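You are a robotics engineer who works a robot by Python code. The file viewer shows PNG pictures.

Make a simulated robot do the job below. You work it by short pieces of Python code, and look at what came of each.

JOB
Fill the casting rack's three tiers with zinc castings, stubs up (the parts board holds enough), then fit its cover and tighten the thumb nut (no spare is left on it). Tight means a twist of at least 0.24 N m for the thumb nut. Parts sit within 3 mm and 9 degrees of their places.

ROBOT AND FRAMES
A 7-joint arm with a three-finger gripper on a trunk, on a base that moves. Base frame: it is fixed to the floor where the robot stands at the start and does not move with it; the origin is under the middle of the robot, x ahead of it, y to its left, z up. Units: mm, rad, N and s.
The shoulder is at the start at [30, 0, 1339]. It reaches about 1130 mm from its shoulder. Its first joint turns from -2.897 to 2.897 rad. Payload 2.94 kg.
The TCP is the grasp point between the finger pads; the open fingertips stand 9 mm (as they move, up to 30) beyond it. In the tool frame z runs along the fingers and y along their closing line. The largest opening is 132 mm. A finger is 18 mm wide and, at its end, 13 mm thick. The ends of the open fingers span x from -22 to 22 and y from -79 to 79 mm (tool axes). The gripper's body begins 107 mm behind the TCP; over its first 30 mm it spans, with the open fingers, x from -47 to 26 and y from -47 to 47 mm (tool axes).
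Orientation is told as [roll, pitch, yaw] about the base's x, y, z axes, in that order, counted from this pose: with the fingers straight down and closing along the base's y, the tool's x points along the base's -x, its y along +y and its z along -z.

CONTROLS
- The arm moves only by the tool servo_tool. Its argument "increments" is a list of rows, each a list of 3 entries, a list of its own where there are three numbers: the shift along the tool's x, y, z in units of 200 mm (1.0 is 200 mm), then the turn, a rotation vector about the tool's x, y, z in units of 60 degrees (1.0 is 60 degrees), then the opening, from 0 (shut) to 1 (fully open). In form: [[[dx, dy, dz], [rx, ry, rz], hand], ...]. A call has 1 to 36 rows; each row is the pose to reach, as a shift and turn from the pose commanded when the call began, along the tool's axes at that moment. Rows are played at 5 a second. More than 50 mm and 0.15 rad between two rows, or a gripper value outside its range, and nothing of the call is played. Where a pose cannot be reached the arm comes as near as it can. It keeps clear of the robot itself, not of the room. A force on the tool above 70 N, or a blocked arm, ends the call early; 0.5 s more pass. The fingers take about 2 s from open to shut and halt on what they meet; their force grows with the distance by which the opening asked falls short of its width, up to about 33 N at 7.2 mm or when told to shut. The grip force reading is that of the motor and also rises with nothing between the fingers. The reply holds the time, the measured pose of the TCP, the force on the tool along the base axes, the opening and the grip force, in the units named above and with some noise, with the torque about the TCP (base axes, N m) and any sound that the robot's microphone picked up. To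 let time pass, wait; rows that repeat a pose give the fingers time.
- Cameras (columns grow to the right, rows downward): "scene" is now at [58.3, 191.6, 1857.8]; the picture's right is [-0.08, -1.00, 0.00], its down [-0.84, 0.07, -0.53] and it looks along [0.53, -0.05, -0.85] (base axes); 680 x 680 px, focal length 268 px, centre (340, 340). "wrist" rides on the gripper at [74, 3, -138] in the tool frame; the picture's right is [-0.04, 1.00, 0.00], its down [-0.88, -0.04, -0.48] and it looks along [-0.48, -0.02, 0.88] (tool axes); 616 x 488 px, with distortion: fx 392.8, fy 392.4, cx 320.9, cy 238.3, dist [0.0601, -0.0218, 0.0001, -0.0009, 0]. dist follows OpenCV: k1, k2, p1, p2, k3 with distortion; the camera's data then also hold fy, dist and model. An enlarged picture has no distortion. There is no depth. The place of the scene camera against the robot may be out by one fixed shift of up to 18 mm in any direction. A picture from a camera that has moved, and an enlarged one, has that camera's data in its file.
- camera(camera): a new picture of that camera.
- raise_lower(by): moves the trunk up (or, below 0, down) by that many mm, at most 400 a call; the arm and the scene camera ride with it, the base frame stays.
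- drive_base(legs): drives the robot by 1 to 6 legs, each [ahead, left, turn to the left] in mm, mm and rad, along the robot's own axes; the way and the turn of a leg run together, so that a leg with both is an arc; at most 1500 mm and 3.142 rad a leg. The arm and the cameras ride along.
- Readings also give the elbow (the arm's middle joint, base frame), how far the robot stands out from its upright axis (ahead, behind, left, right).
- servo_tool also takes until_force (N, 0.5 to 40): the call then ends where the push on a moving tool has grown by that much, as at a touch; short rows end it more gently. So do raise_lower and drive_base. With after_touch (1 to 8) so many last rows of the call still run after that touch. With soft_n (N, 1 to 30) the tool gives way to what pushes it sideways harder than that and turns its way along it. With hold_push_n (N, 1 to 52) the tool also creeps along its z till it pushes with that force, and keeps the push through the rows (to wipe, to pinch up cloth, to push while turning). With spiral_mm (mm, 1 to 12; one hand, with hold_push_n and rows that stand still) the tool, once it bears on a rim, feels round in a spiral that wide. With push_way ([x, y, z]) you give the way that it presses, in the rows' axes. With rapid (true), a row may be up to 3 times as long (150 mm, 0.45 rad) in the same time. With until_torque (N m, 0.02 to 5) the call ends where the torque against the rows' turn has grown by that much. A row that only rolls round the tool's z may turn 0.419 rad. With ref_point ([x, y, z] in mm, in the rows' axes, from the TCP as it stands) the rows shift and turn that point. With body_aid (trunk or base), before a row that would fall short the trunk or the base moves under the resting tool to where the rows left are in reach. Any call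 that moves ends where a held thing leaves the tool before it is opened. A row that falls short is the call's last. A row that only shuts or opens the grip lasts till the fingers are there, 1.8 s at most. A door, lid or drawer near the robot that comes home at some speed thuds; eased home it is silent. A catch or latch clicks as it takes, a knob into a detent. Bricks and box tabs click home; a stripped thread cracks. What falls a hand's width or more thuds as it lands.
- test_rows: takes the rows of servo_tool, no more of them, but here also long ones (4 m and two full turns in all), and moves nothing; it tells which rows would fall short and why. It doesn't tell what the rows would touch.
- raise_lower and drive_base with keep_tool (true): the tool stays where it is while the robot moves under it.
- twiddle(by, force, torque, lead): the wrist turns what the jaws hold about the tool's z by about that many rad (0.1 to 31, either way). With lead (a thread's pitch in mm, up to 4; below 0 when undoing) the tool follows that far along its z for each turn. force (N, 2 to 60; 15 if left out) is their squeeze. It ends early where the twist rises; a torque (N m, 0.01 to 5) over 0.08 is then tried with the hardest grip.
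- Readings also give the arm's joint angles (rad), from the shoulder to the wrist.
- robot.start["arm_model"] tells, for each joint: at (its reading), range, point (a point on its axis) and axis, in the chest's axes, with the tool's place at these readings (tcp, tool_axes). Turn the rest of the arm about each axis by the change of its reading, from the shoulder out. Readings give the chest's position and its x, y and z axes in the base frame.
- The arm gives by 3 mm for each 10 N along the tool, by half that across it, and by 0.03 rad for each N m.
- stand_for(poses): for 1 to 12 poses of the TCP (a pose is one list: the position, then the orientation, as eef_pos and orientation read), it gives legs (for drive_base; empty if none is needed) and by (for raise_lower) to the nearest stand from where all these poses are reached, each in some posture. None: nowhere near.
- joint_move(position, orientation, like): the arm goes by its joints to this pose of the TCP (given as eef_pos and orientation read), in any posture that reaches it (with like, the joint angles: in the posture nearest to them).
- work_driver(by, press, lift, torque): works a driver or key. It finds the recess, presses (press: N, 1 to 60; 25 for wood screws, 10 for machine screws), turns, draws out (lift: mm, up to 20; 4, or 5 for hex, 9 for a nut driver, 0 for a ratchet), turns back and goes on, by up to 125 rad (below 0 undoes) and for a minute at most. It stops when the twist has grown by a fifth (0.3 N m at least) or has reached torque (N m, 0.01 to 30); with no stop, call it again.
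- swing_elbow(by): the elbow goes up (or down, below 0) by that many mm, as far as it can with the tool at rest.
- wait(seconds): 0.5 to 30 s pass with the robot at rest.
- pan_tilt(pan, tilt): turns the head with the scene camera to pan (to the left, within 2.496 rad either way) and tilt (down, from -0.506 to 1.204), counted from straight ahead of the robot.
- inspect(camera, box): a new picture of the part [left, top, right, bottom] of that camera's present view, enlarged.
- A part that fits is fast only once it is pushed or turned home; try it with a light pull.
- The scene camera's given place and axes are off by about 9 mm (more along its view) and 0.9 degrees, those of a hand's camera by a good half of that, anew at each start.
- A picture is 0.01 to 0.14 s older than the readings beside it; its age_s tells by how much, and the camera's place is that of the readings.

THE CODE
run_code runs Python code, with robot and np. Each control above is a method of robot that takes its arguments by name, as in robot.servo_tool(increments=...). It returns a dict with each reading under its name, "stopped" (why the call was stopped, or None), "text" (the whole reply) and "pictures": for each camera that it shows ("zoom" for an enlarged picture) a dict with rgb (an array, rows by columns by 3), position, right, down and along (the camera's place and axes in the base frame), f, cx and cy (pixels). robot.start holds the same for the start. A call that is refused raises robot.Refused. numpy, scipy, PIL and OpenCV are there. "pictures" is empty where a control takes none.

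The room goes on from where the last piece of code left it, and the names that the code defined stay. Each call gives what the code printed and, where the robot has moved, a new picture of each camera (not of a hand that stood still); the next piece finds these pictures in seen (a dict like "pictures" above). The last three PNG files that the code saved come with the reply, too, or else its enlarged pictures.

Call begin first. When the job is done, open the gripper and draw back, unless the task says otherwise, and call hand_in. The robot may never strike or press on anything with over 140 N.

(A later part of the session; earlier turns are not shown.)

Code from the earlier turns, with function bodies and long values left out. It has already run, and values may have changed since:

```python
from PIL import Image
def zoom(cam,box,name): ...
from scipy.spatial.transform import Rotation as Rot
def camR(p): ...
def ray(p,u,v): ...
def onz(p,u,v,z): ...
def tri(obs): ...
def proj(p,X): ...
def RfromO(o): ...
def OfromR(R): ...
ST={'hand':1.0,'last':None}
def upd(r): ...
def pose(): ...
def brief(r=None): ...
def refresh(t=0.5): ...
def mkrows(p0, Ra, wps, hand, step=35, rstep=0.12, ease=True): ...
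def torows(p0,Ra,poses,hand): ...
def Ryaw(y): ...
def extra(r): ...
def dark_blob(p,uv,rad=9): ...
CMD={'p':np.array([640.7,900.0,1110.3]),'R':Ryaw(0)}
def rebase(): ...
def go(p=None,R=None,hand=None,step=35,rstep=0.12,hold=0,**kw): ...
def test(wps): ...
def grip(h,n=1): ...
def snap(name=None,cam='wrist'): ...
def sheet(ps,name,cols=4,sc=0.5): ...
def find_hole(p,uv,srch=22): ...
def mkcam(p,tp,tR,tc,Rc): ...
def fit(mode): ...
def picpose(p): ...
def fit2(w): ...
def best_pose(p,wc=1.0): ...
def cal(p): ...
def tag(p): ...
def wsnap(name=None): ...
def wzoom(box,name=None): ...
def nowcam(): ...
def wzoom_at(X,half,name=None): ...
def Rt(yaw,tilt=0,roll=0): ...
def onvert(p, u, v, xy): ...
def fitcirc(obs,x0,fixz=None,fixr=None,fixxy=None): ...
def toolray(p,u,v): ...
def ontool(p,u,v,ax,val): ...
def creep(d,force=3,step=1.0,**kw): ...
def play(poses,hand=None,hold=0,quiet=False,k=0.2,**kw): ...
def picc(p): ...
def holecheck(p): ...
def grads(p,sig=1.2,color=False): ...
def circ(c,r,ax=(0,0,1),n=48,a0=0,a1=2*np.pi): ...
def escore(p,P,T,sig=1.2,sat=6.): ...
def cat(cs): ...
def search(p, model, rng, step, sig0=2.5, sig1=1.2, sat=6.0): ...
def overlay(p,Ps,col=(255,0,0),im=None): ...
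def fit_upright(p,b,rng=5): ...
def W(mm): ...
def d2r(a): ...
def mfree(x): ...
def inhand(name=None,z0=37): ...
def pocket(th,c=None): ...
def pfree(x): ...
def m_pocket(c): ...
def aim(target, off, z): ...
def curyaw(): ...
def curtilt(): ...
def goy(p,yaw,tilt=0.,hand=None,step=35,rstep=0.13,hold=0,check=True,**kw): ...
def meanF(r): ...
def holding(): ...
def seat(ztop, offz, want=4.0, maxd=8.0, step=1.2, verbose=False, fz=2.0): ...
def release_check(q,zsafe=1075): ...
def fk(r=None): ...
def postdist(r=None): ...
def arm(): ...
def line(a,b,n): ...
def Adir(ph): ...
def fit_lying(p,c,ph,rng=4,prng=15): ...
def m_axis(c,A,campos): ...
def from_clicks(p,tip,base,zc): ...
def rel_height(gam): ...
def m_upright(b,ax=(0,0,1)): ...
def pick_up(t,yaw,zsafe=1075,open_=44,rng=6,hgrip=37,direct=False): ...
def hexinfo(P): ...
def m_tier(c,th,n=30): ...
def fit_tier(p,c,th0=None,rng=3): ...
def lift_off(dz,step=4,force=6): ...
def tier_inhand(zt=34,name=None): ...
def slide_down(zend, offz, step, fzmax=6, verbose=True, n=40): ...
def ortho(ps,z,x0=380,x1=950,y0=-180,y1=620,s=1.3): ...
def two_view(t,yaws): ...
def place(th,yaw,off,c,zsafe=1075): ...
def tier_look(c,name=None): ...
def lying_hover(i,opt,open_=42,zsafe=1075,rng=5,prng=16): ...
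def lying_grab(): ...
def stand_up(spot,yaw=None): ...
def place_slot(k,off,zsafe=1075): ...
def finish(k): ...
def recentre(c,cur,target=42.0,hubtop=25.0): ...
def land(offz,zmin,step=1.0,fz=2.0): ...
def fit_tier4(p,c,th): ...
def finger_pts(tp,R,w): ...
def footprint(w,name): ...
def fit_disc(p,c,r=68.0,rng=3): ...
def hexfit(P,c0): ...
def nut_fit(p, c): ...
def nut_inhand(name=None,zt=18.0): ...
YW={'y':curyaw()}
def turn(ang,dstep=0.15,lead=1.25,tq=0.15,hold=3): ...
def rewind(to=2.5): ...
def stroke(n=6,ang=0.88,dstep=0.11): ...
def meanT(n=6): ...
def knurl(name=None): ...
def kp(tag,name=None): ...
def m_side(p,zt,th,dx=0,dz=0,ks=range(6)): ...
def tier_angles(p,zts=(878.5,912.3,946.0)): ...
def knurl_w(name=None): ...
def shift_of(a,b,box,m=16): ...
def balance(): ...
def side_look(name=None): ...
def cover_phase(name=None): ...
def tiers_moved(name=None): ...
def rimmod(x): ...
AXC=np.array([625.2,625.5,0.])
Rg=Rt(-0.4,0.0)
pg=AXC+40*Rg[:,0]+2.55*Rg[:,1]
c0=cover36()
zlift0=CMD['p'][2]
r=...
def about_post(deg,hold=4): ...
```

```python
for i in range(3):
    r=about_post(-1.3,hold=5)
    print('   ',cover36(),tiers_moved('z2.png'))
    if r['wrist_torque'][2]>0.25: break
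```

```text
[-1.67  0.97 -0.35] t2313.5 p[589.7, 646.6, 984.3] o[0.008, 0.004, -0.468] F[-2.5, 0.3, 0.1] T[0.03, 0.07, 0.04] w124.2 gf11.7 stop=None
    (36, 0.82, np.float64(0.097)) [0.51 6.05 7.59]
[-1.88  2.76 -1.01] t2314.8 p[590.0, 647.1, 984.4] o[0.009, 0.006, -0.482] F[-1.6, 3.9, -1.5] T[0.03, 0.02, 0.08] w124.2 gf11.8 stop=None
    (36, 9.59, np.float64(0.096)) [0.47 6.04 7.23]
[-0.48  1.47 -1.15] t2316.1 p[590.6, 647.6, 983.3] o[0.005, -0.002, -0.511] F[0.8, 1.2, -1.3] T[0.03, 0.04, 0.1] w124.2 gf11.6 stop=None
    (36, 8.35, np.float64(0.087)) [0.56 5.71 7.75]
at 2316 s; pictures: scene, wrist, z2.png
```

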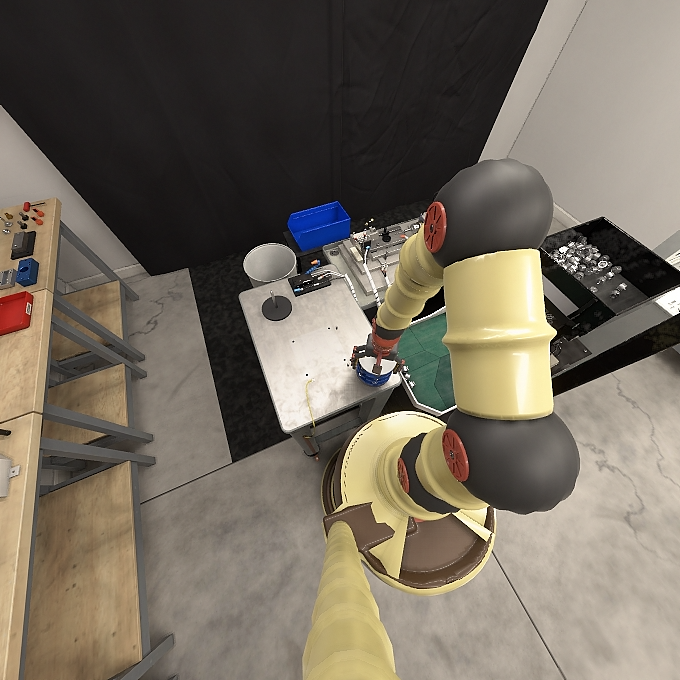

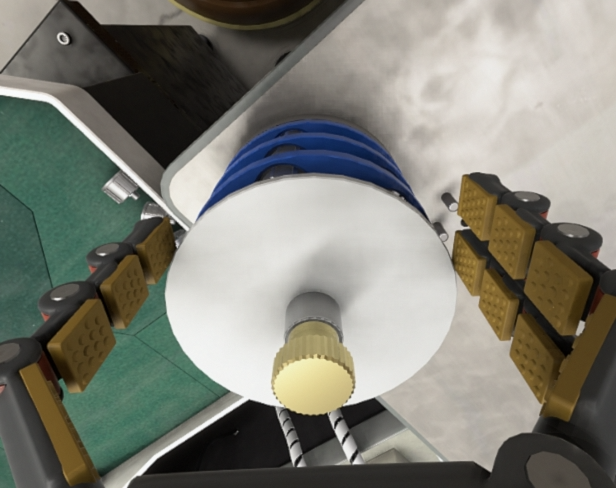

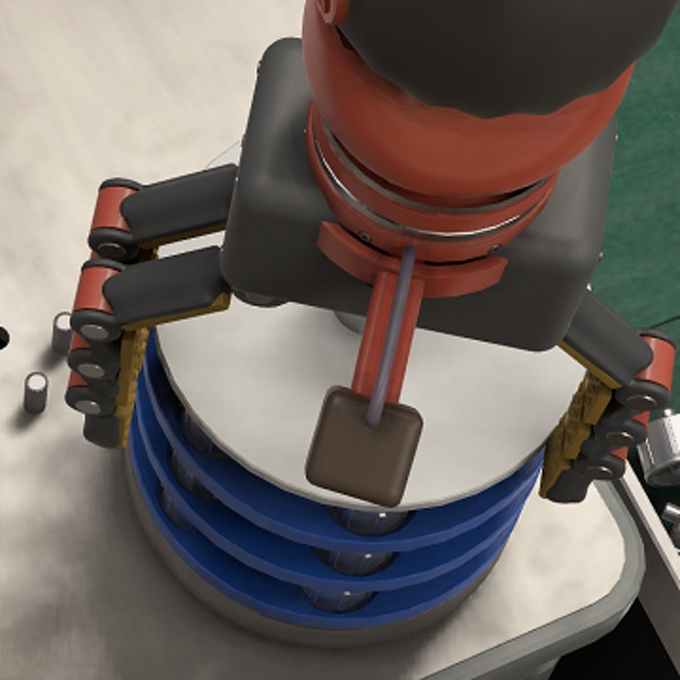

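```python
def Tpost():
    T,F=meanT(4);d=(np.array(ST['last']['eef_pos'])[:2]-AXC[:2])/1000
    return round(T[2]+d[0]*F[1]-d[1]*F[0],3),F
print(Tpost())
for i in range(2):
    r=about_post(-0.9,hold=3);t=Tpost()
    print('   ',t,cover36(),tiers_moved('z2.png'))
    if t[0]>0.18: break
```

```text
(np.float64(0.004), array([ 0.55,  1.62, -1.  ]))
[-1.14  2.16 -0.22] t2319.0 p[590.9, 647.8, 984.0] o[0.005, 0.001, -0.525] F[-0.7, 2.6, 0.2] T[-0.05, -0.01, 0.05] w124.0 gf10.9 stop=None
    (np.float64(0.019), array([-1.38,  1.8 ,  0.15])) (36, 7.51, np.float64(0.081)) [0.3  5.61 7.04]
[-1.05  2.71 -0.62] t2321.9 p[591.3, 648.3, 983.9] o[0.003, 0.002, -0.542] F[-1.3, 1.6, -0.8] T[0.1, -0.06, 0.12] w124.0 gf11.5 stop=None
    (np.float64(0.076), array([-1.45,  2.73, -0.9 ])) (36, 6.47, np.float64(0.088)) [0.49 5.97 7.42]
at 2324 s; pictures: scene, wrist, z2.png
```

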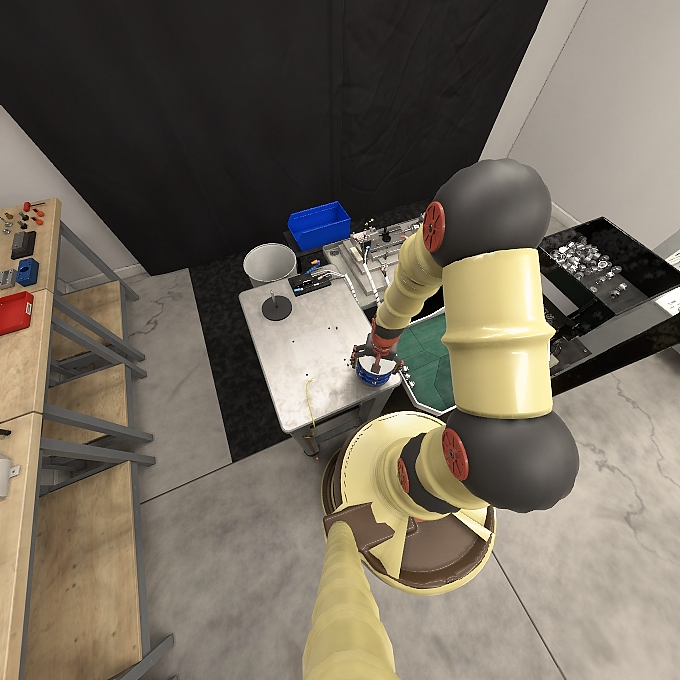

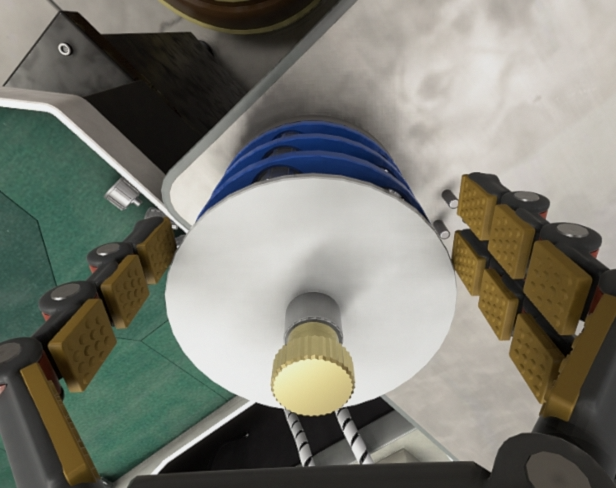

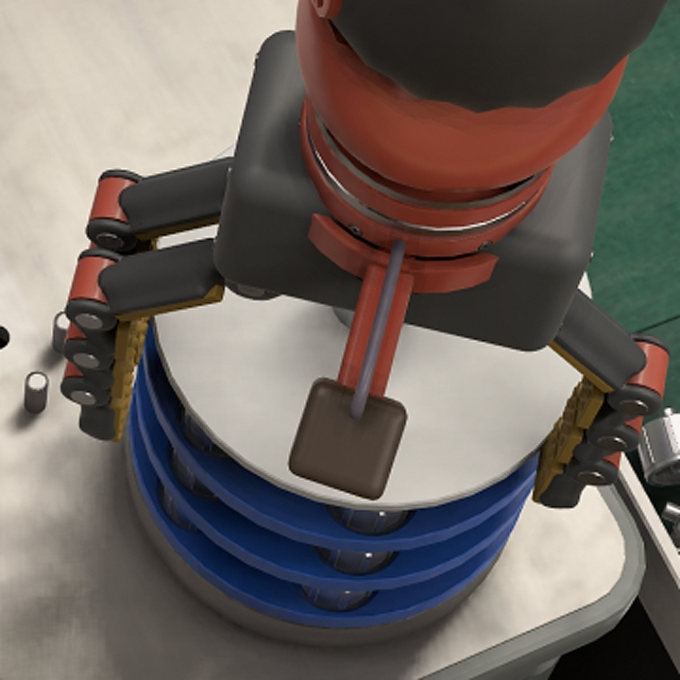

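```python
for i in range(4):
    r=about_post(-1.0,hold=3);t=Tpost()
    print('   ',t,cover36(),tiers_moved('z2.png'))
    if t[0]>0.18: break
```

```text
[-1.62  2.31 -1.35] t2324.8 p[592.8, 650.6, 984.2] o[0.006, 0.002, -0.555] F[-1.1, 2.4, -1.2] T[0.1, -0.08, 0.17] w124.0 gf10.9 stop=None
    (np.float64(0.073), array([-0.9 ,  2.3 , -1.25])) (36, 4.74, np.float64(0.116)) [0.41 5.64 7.43]
[-2.31  2.67 -0.15] t2327.7 p[591.8, 650.3, 983.8] o[0.003, 0.004, -0.573] F[-2.1, 2.2, 0.4] T[0.17, -0.15, 0.19] w123.6 gf9.8 stop=None
    (np.float64(0.143), array([-1.78,  2.58,  0.3 ])) (36, 5.53, np.float64(0.096)) [0.21 5.26 7.59]
[-1.33  4.87 -1.43] t2330.6 p[591.8, 650.8, 984.0] o[0.006, 0.006, -0.581] F[-0.6, 5.6, -1.1] T[0.13, -0.08, 0.31] w123.1 gf8.4 stop=None
    (np.float64(0.144), array([-1.28,  6.22, -1.35])) (36, 4.47, np.float64(0.099)) [-0.06  5.52  7.68]
[-3.74  4.76  1.13] t2333.5 p[591.5, 652.1, 984.2] o[0.008, 0.001, -0.602] F[-3.0, 6.1, 2.4] T[0.04, -0.01, 0.42] w122.1 gf7.3 stop=None
    (np.float64(0.323), array([-3.8 ,  5.65,  1.23])) (36, 5.01, np.float64(0.12)) [0.14 5.18 7.57]
at 2336 s; pictures: scene, wrist, z2.png
```

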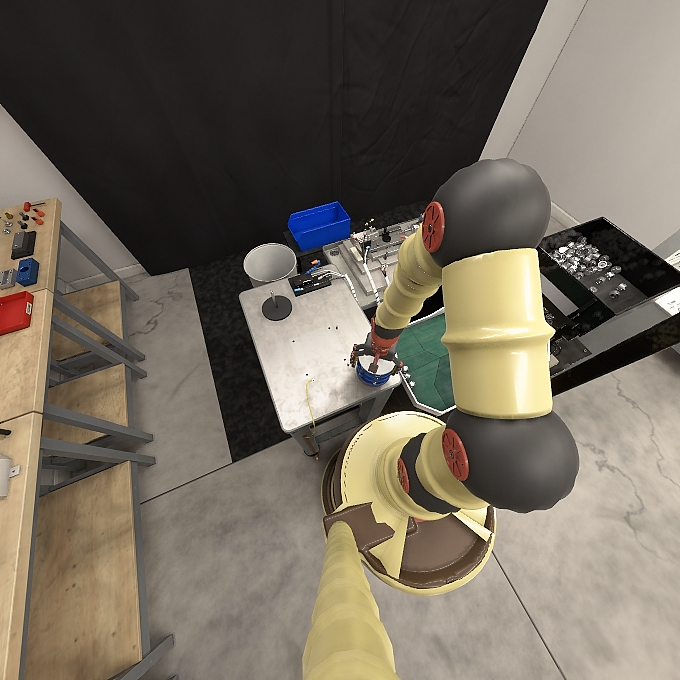

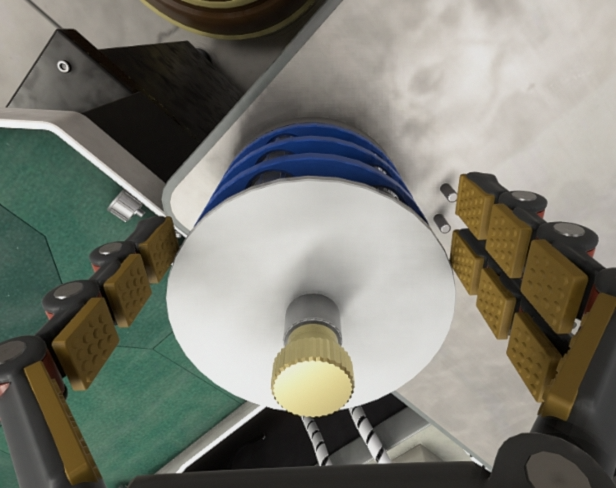

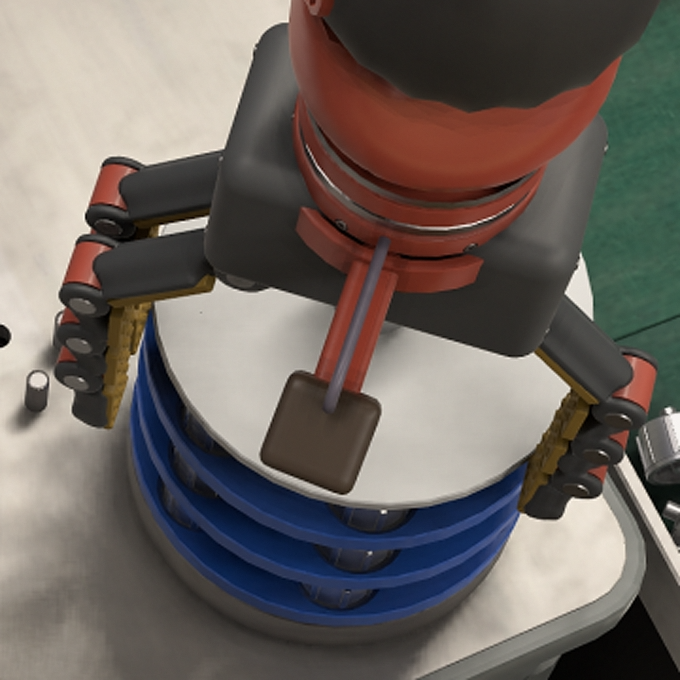

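```python
for d in (2.5,3,3,3,2,1.2,1.2,1.2,1.2,1.2,1.2):
    r=about_post(d,hold=3);t=Tpost()
    print('   ',t,cover36(),tiers_moved('z2.png'))
    if t[0]<-0.13: break
```

```text
[-2.64  4.32  0.51] t2336.4 p[590.5, 651.3, 984.7] o[0.007, 0.004, -0.573] F[-2.6, 4.0, 1.4] T[0.05, -0.01, 0.12] w122.1 gf6.7 stop=None
    (np.float64(0.016), array([-2.27,  3.9 ,  0.15])) (36, 5.73, np.float64(0.116)) [0.47 5.57 7.28]
[-2.58  3.72 -0.75] t2339.3 p[591.2, 648.8, 983.0] o[0.004, 0.006, -0.518] F[-1.5, 3.9, -1.0] T[0.04, 0.04, 0.08] w122.1 gf7.1 stop=None
    (np.float64(0.007), array([-2.3 ,  3.65, -0.68])) (36, 9.51, np.float64(0.094)) [0.22 5.31 7.6 ]
[-2.04  2.86 -1.01] t2342.2 p[588.0, 646.6, 984.4] o[0.006, 0.002, -0.462] F[-1.3, 2.8, -1.8] T[0.04, 0.04, 0.1] w122.1 gf7.2 stop=None
    (np.float64(-0.019), array([-0.85,  3.4 , -2.1 ])) (36, 2.37, np.float64(0.082)) [0.58 5.98 7.48]
[-2.67  3.88 -0.82] t2345.1 p[586.5, 645.0, 984.1] o[0.003, 0.002, -0.409] F[-3.5, 3.4, -1.2] T[0.07, 0.04, 0.05] w122.1 gf7.2 stop=None
    (np.float64(-0.037), array([-2.55,  3.97, -1.25])) (36, 4.96, np.float64(0.077)) [0.31 5.85 7.19]
[-3.54  3.56  0.23] t2348.0 p[586.8, 645.0, 983.7] o[0.003, 0.0, -0.375] F[-3.5, 4.7, -1.2] T[0.11, 0.08, 0.06] w122.1 gf7.1 stop=None
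    (np.float64(-0.01), array([-3.38,  3.65, -0.45])) (36, 6.42, np.float64(0.071)) [0.08 5.33 6.71]
[-3.43  3.34  1.86] t2350.9 p[586.3, 643.2, 983.4] o[0.006, 0.006, -0.36] F[-4.5, 3.7, 2.8] T[0.13, -0.02, -0.1] w122.1 gf7.1 stop=None
    (np.float64(-0.144), array([-3.95,  3.62,  1.7 ])) (36, 8.26, np.float64(0.066)) [-0.02  5.05  7.28]
at 2353 s; pictures: scene, wrist, z2.png
```

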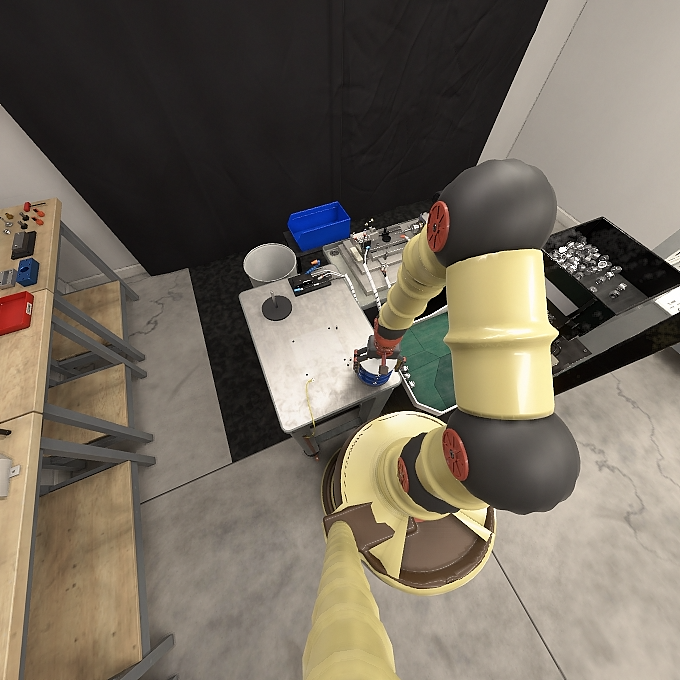

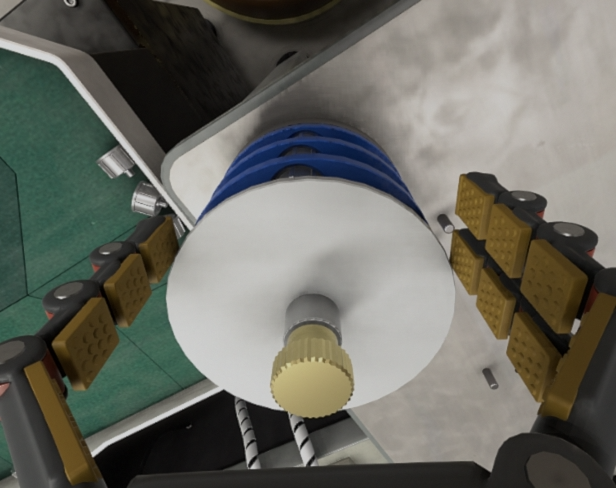

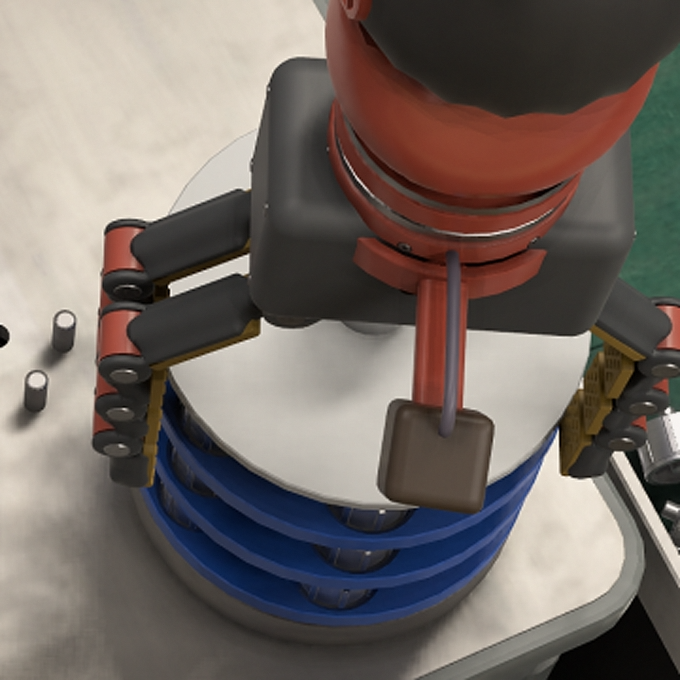

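```python
for d in (-3,-3,-3,-1.2):
    r=about_post(d,hold=3)
    print('   ',cover36(),tiers_moved())
ph=cover36()[1]
if 8.3<ph<9.99: 
    about_post(-(ph-7.8),hold=3);print('   ',cover36(),tiers_moved())
```

```text
[-2.93  2.59 -0.66] t2353.8 p[587.2, 645.6, 984.6] o[0.005, 0.005, -0.408] F[-3.3, 1.9, -1.3] T[0.05, 0.0, 0.05] w122.1 gf6.9 stop=None
    (36, 4.73, np.float64(0.089)) [0.34 4.99 7.4 ]
[-2.55  2.96 -0.49] t2354.7 p[588.5, 647.9, 985.2] o[0.006, -0.001, -0.46] F[-1.8, 3.3, -0.4] T[0.02, -0.03, 0.04] w122.1 gf6.8 stop=None
    (36, 2.32, np.float64(0.084)) [0.87 5.84 7.77]
[-2.43  4.54  0.23] t2355.6 p[589.8, 649.1, 983.8] o[0.004, 0.002, -0.507] F[-3.8, 4.7, 1.3] T[0.04, 0.02, 0.13] w122.1 gf6.6 stop=None
    (36, 9.87, np.float64(0.093)) [0.4  5.63 7.53]
[-3.04  4.54 -0.9 ] t2356.5 p[590.1, 649.1, 984.6] o[0.001, 0.006, -0.528] F[-2.2, 4.5, -1.1] T[0.04, 0.02, 0.15] w122.1 gf6.5 stop=None
    (36, 9.23, np.float64(0.086)) [0.41 5.65 7.18]
[-2.76  5.05 -0.69] t2357.4 p[590.5, 650.7, 984.9] o[0.002, 0.006, -0.56] F[-2.4, 4.7, -0.7] T[0.05, 0.01, 0.15] w122.1 gf7.3 stop=None
    (36, 6.57, np.float64(0.101)) [0.43 5.6  7.12]
at 2357 s; pictures: scene, wrist, 2527_zoom.png, 2529_zoom.png, 2530_zoom.png
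```

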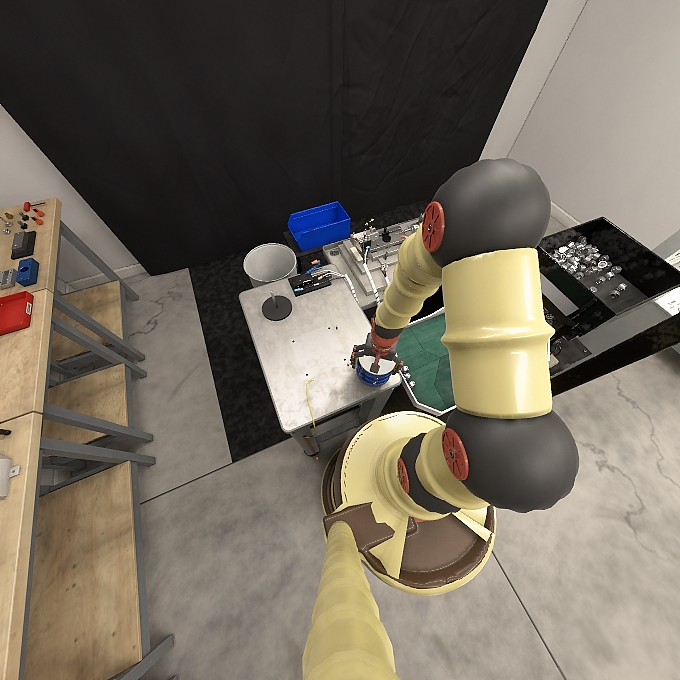

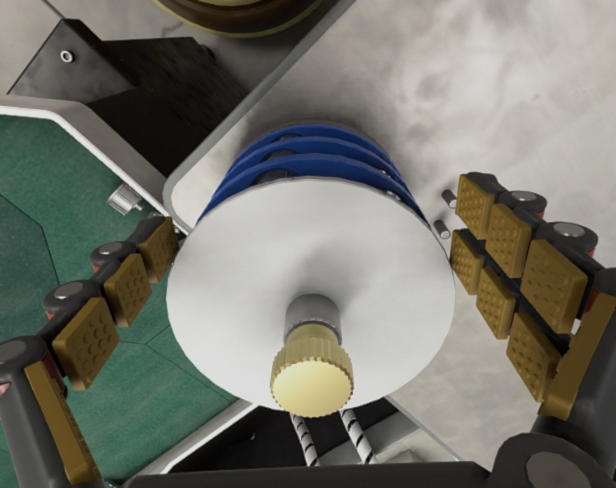

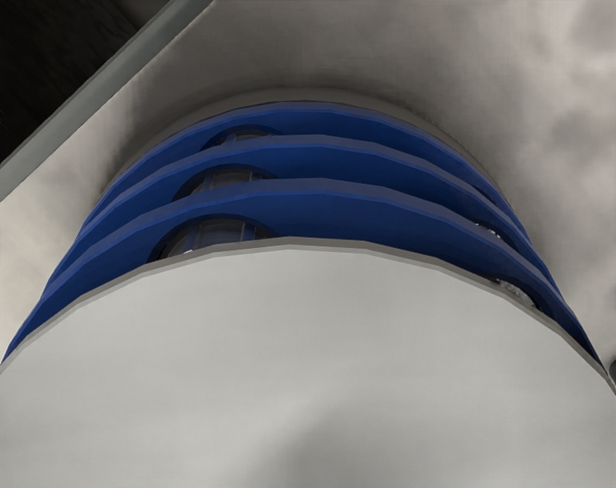

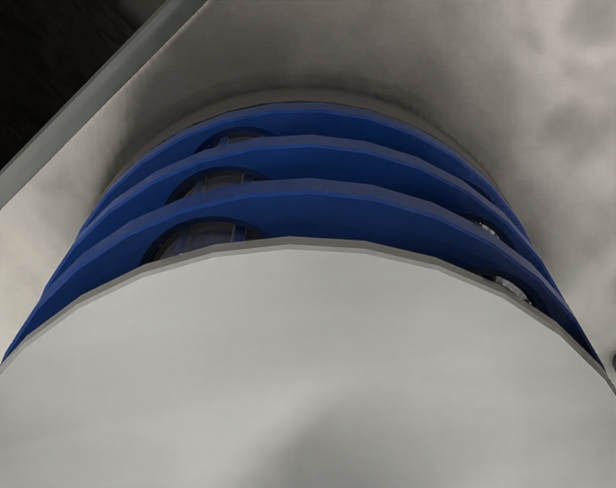

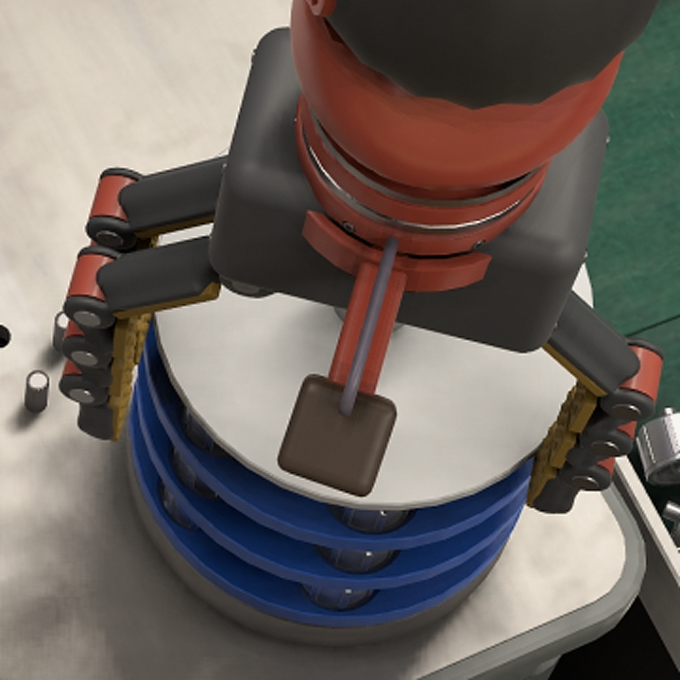

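```python
about_post(0.9,hold=3);print(cover36())
for i in range(5):
    r=play([(CMD['p']+[0,0,-0.4],CMD['R'])],hold=3,k=0);F=meanF(r);print(F,r['eef_pos'])
    if F[2]>1.0: break
grip(1.0,4);print(brief(),cover36(),tiers_moved())
r=creep([0,0,15],force=4,step=2);print(brief())
assert not r['stopped']
goy(np.r_[CMD['p'][:2],1060],curyaw(),0.0)
goy([625.2,626,1070],-0.3,0.0,hand=W(42),hold=4)
print(brief(),cover36(),tiers_moved('z2.png'))
```

```text
[-2.48  5.22 -0.46] t2358.3 p[591.0, 650.0, 982.8] o[0.004, 0.002, -0.541] F[-3.5, 4.8, -1.8] T[0.05, 0.02, 0.1] w122.1 gf6.6 stop=None
(36, 7.38, np.float64(0.076))
[-3.22  4.89  0.92] [590.9, 650.0, 982.7]
[-3.53  4.66  1.3 ] [590.9, 650.0, 982.7]
t2362.6 p[590.7, 650.0, 982.3] o[0.002, 0.002, -0.541] F[0.1, 0.1, 0.7] T[0.05, 0.01, 0.0] w131.7 gf0.1 stop=None (36, 8.16, np.float64(0.079)) [0.27 5.34 7.7 ]
t2364.6 p[591.0, 648.4, 1000.5] o[0.002, 0.001, -0.541] F[0.2, 0.5, -0.5] T[0.0, 0.01, -0.02] w131.7 gf0.0 stop=None
t2367.6 p[624.9, 626.2, 1070.4] o[0.002, 0.003, -0.3] F[0.3, -0.5, -0.1] T[-0.01, 0.02, 0.0] w41.4 gf0.0 stop=None (36, 7.01, np.float64(0.091)) [0.09 4.86 7.15]
at 2368 s; pictures: scene, wrist, z2.png
```

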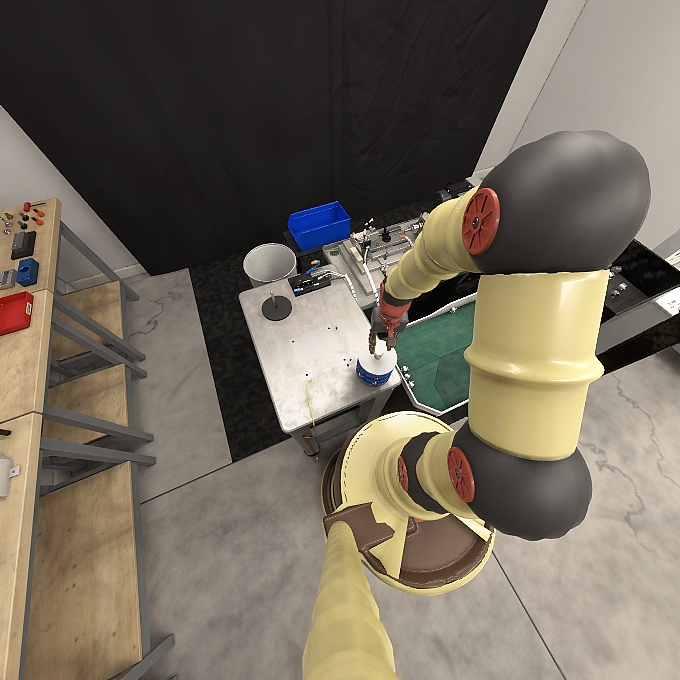

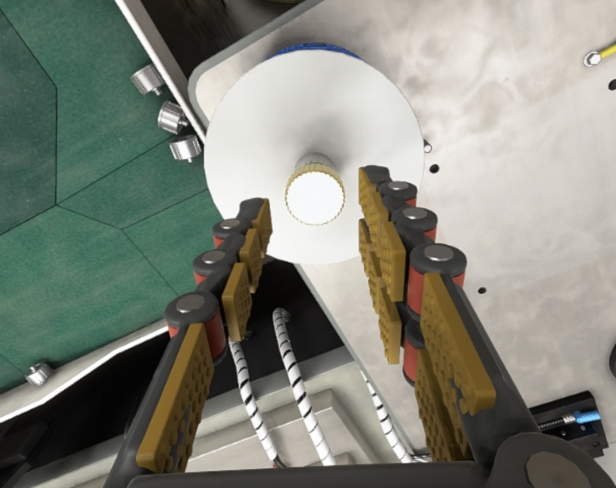

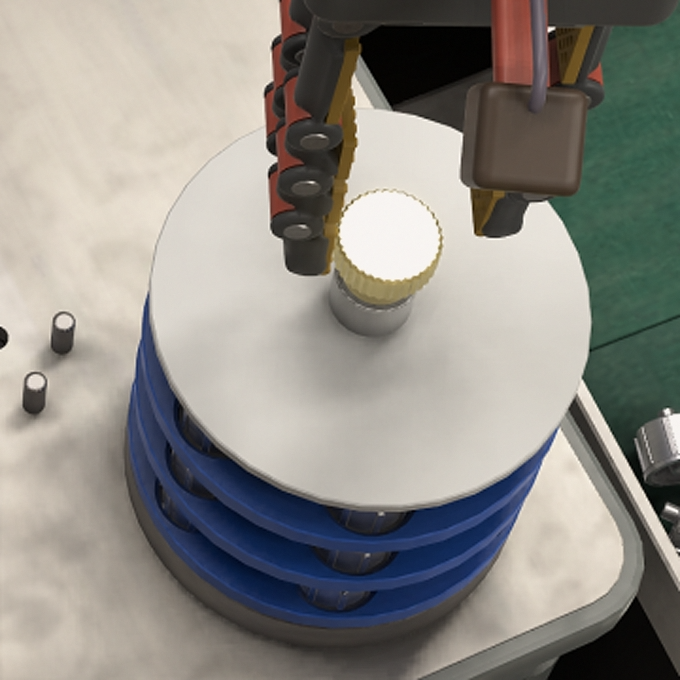

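```python
goy([625.2,626,1070],2.4,0.0,hold=2,rstep=0.14)
print(brief(),ST['last']['joint angles'])
r=creep([0,0,1038-CMD['p'][2]],force=4,step=3);assert not r['stopped']
r=play([(np.array([625.2,626.2,1038.]),Rt(2.4,0))],hold=3,k=0);print(brief())
YW['y']=2.4;NOFF=np.zeros(3)
o_,s=nut_inhand('z1.png',zt=17);print('nut in hand',o_,s,'-> base',CMD['R']@o_)
```

```text
t2372.8 p[625.3, 625.2, 1071.3] o[-0.002, -0.005, 2.398] F[-1.2, -0.2, -0.8] T[-0.01, 0.05, 0.0] w42.1 gf0.1 stop=None [0.204, -0.052, 0.681, 2.042, 0.009, 0.469, -2.608]
t2376.3 p[624.8, 626.2, 1037.7] o[-0.002, -0.005, 2.398] F[-0.5, 0.1, 0.6] T[0.01, -0.02, 0.01] w42.1 gf0.0 stop=None
nut in hand [-1.13 -0.15 17.  ] 0.7302391595040489 -> base [ -0.74   0.87 -17.  ]
at 2376 s; pictures: scene, wrist, z1.png
```

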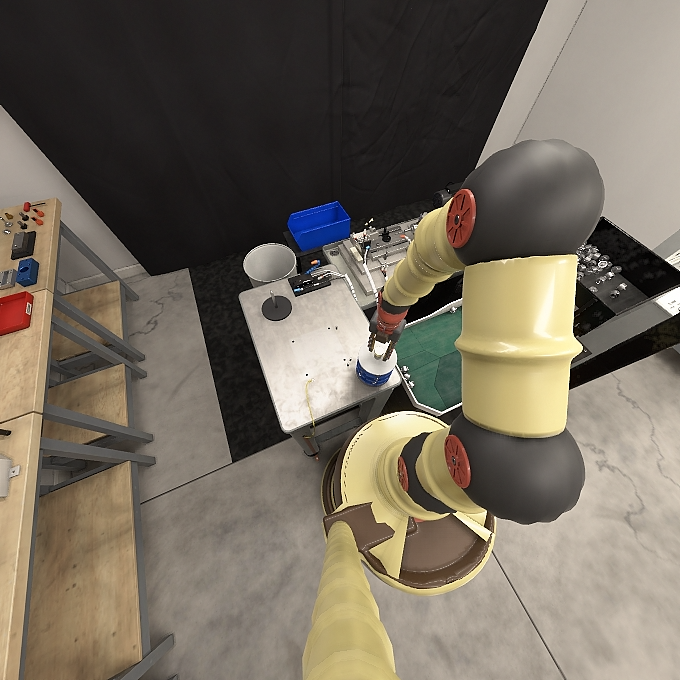

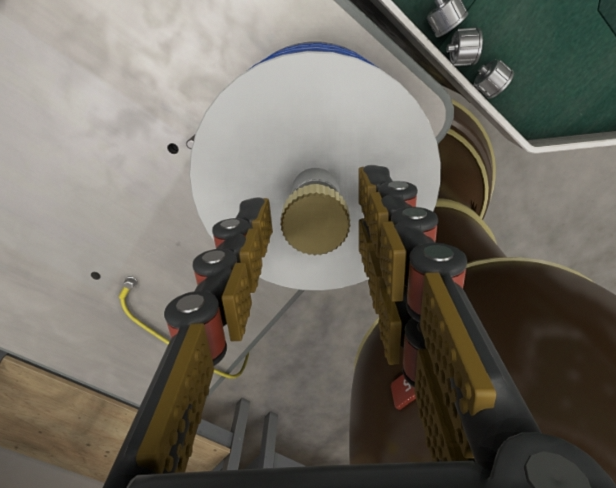

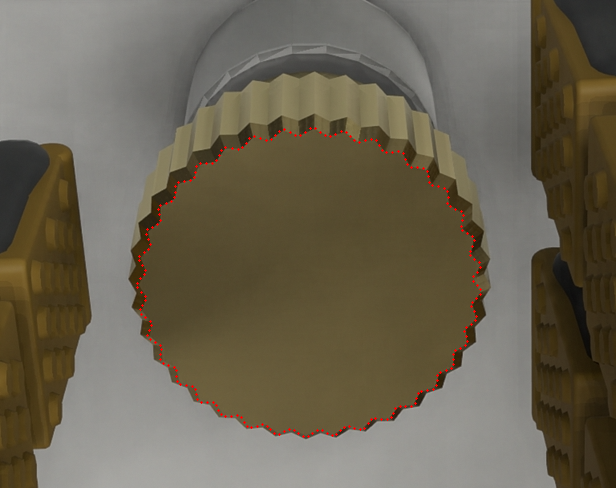

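```python
play([(CMD['p']+[-0.3,0.4,0],CMD['R'])],hold=1,k=0)
r=grip(W(25),4);print(meanF(r),brief())
balance()
r=grip(0.0,4);print(meanF(r),brief())
balance()
TOT=0
for i in range(4):
    y0=YW['y'];r=turn(0.7,dstep=0.1,tq=0.2);TOT+=y0-YW['y'];print('   total %.2f'%TOT)
    if r['stopped']: break
    balance()
print(meanT(3),cover36())
```

```text
[-1.76 -0.69  1.16] t2378.4 p[623.4, 626.6, 1038.5] o[-0.002, 0.0, 2.396] F[-2.7, -1.2, 1.7] T[0.0, 0.01, -0.01] w30.8 gf21.5 stop=None
[-1.54  0.31  1.65] t2380.6 p[623.4, 626.5, 1038.5] o[-0.002, 0.0, 2.396] F[-0.4, 0.4, 1.1] T[0.02, -0.02, 0.0] w30.8 gf31.9 stop=None
yaw 1.70 nut bottom 994.6 (cmd 993.8) [1.46 0.76 1.58] [0.04, -0.04, 0.0] w 30.8 -1.901
   total 0.70
yaw 1.00 nut bottom 992.9 (cmd 993.6) [3.4  0.11 0.46] [-0.03, 0.03, 0.02] w 30.8 -1.204
   total 1.40
yaw 0.30 nut bottom 993.7 (cmd 993.5) [ 4.13 -2.76  0.26] [0.02, 0.03, 0.02] w 30.8 -0.497
   total 2.10
yaw -0.40 nut bottom 993.9 (cmd 993.3) [ 1.95 -2.84  1.04] [0.0, -0.02, 0.04] w 30.8 0.199
   total 2.80
(array([ 0.01, -0.01,  0.01]), array([ 1.9 , -2.33,  1.13])) (36, 7.74, np.float64(0.096))
at 2396 s; pictures: scene, wrist, 2571_zoom.png
```

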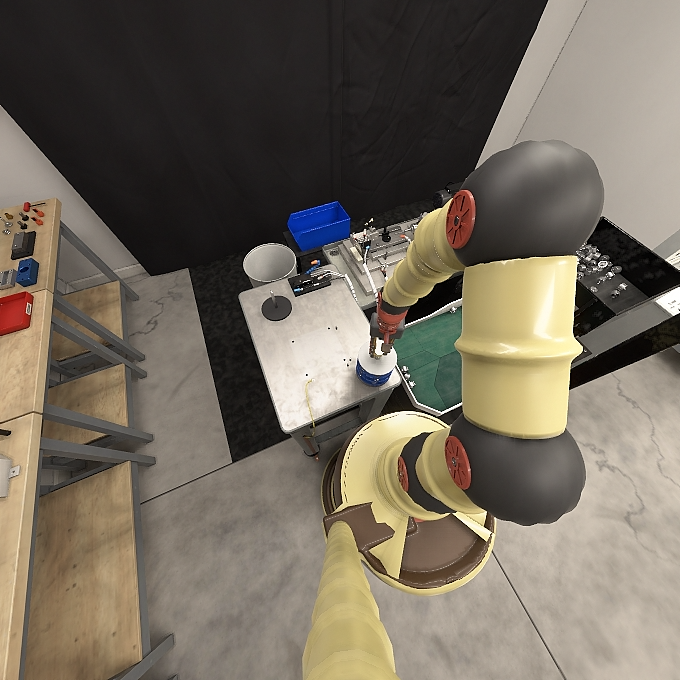

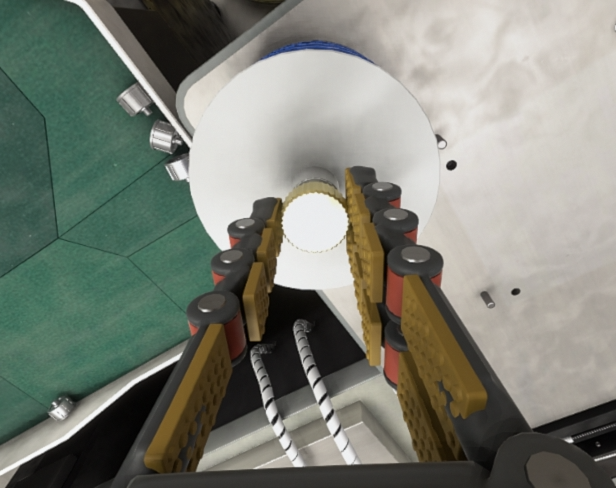

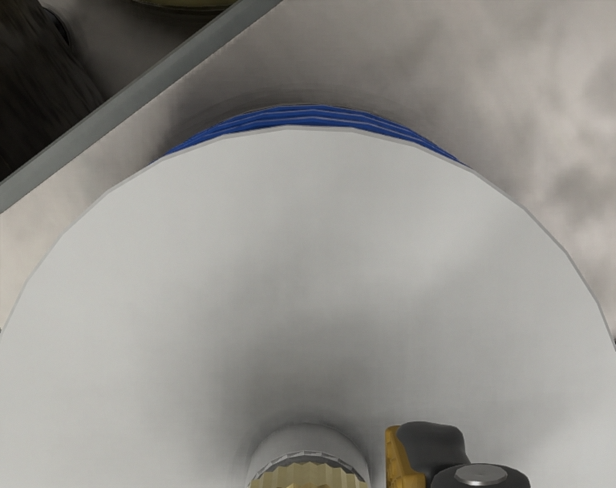

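```python
for i in range(3):
    y0=YW['y'];r=turn(0.7,dstep=0.05,tq=0.35);TOT+=y0-YW['y'];print('   total %.2f'%TOT,cover36(),tiers_moved())
    if r['stopped']: break
    balance()
print(meanT(3))
```

```text
yaw -1.10 nut bottom 992.7 (cmd 993.2) [-1.3  -4.91  2.05] [-0.05, -0.07, 0.03] w 30.8 0.906
   total 3.50 (36, 7.5, np.float64(0.092)) [0.04 4.77 7.22]
yaw -1.80 nut bottom 993.1 (cmd 993.1) [-2.95 -1.35  0.  ] [-0.03, -0.1, 0.04] w 30.8 1.6
   total 4.20 (36, 7.79, np.float64(0.092)) [-0.08  5.21  6.59]
yaw -2.50 nut bottom 993.1 (cmd 992.9) [-3.09 -1.11  2.31] [-0.05, 0.03, 0.12] w 30.8 2.299
   total 4.90 (36, 6.66, np.float64(0.104)) [0.16 4.64 6.56]
(array([-0.01,  0.03,  0.04]), array([-2.6 ,  1.23,  1.6 ]))
at 2412 s; pictures: scene, wrist, 2580_zoom.png, 2584_zoom.png, 2585_zoom.png
```

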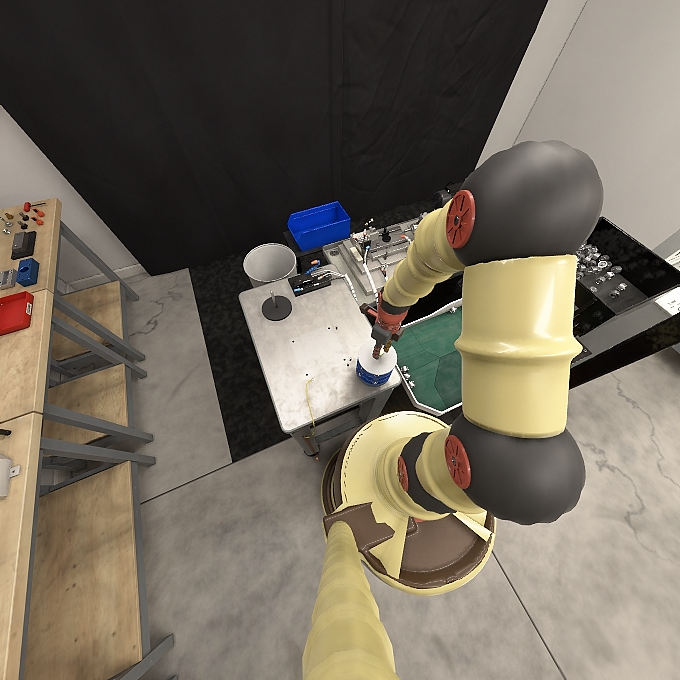

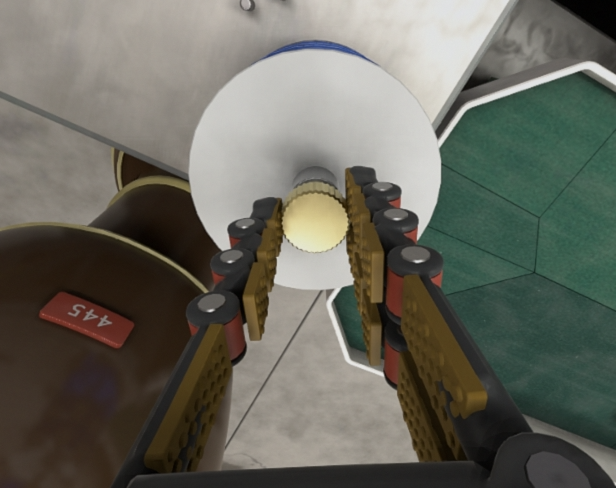

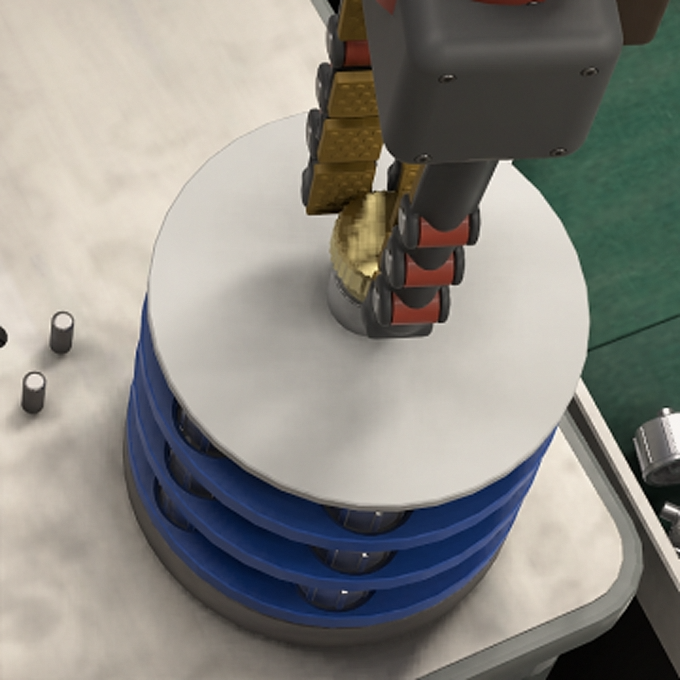

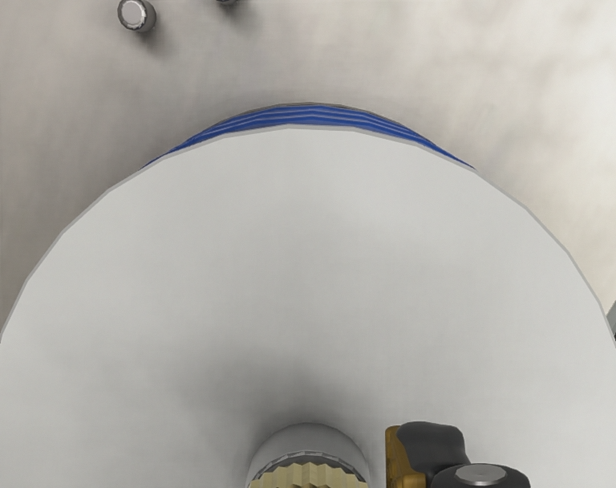

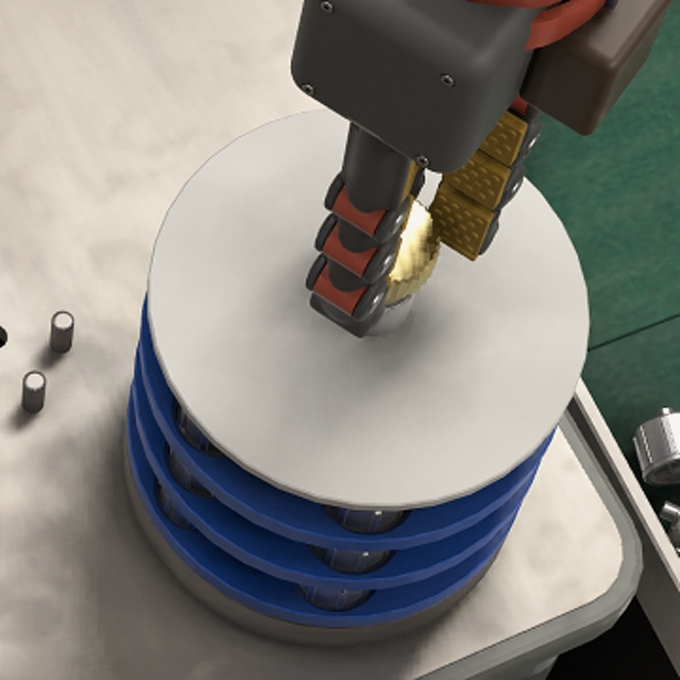

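```python
grip(W(42),2)
def rewind2(to):
    y0=YW['y'];n=int(np.ceil(abs(to-y0)/0.3));R00=CMD['R'];ctr=np.array([625.0,626.4,1037.6])
    play([(ctr,Rot.from_rotvec([0,0,(to-y0)*i/n]).as_matrix()@R00) for i in range(1,n+1)],hold=3,k=0);YW['y']=to
    o_,s=nut_inhand(zt=17);print(' nut in open hand',o_,round(s,2))
    r=grip(W(25),4);balance();r=grip(0.0,4);print(' regrip',meanF(r),brief());balance()
rewind2(1.9)
kp('start')
for i in range(4):
    y0=YW['y'];r=turn(0.4,dstep=0.02,tq=0.45);TOT+=y0-YW['y'];T,F=meanT(2);print('   total %.2f'%TOT,T,cover36(),tiers_moved());kp('   ')
    if r['stopped'] or T[2]>0.3: break
    balance()
```

```text
nut in open hand [ 0.27  0.61 17.  ] 0.71
 regrip [-0.27 -1.13  1.39] t2420.8 p[625.0, 626.4, 1038.2] o[0.0, -0.002, 1.899] F[-0.7, -1.8, 1.4] T[0.0, -0.04, -0.01] w31.1 gf32.0 stop=None
start: knurl in hand 4.18, in room 2.97, yaw 108.79, score 0.78
yaw 1.50 nut bottom 994.0 (cmd 993.4) [-1.14 -2.21  1.09] [0.0, -0.08, 0.08] w 30.8 -1.71
   total 5.30 [-0.01 -0.06  0.07] (36, 5.98, np.float64(0.091)) [0.16 4.17 5.48]
   : knurl in hand 4.47, in room 0.59, yaw 86.13, score 0.99
yaw 1.10 nut bottom 994.5 (cmd 993.3) [ 0.8  -2.72  0.99] [-0.02, 0.0, 0.18] w 30.8 -1.304
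   total 5.70 [-0.01  0.    0.11] (36, 4.86, np.float64(0.093)) [0.06 3.85 3.92]
   : knurl in hand 6.94, in room 0.24, yaw 63.30, score 0.96
yaw 0.70 nut bottom 994.4 (cmd 993.3) [-0.73 -2.23  1.26] [-0.04, 0.07, 0.21] w 30.8 -0.899
   total 6.10 [0.01 0.03 0.15] (36, 4.39, np.float64(0.093)) [-0.16  3.67  3.97]
   : knurl in hand 8.28, in room 8.72, yaw 40.44, score 0.95
yaw 0.30 nut bottom 994.3 (cmd 993.2) [-2.23  1.25  1.77] [0.0, 0.09, 0.2] w 30.8 -0.51
   total 6.50 [0.05 0.03 0.18] (36, 4.63, np.float64(0.095)) [0.14 3.73 4.42]
   : knurl in hand 9.54, in room 6.85, yaw 17.31, score 0.90
at 2455 s; pictures: scene, wrist, 2627_zoom.png, 2628_zoom.png, 2629_zoom.png
```

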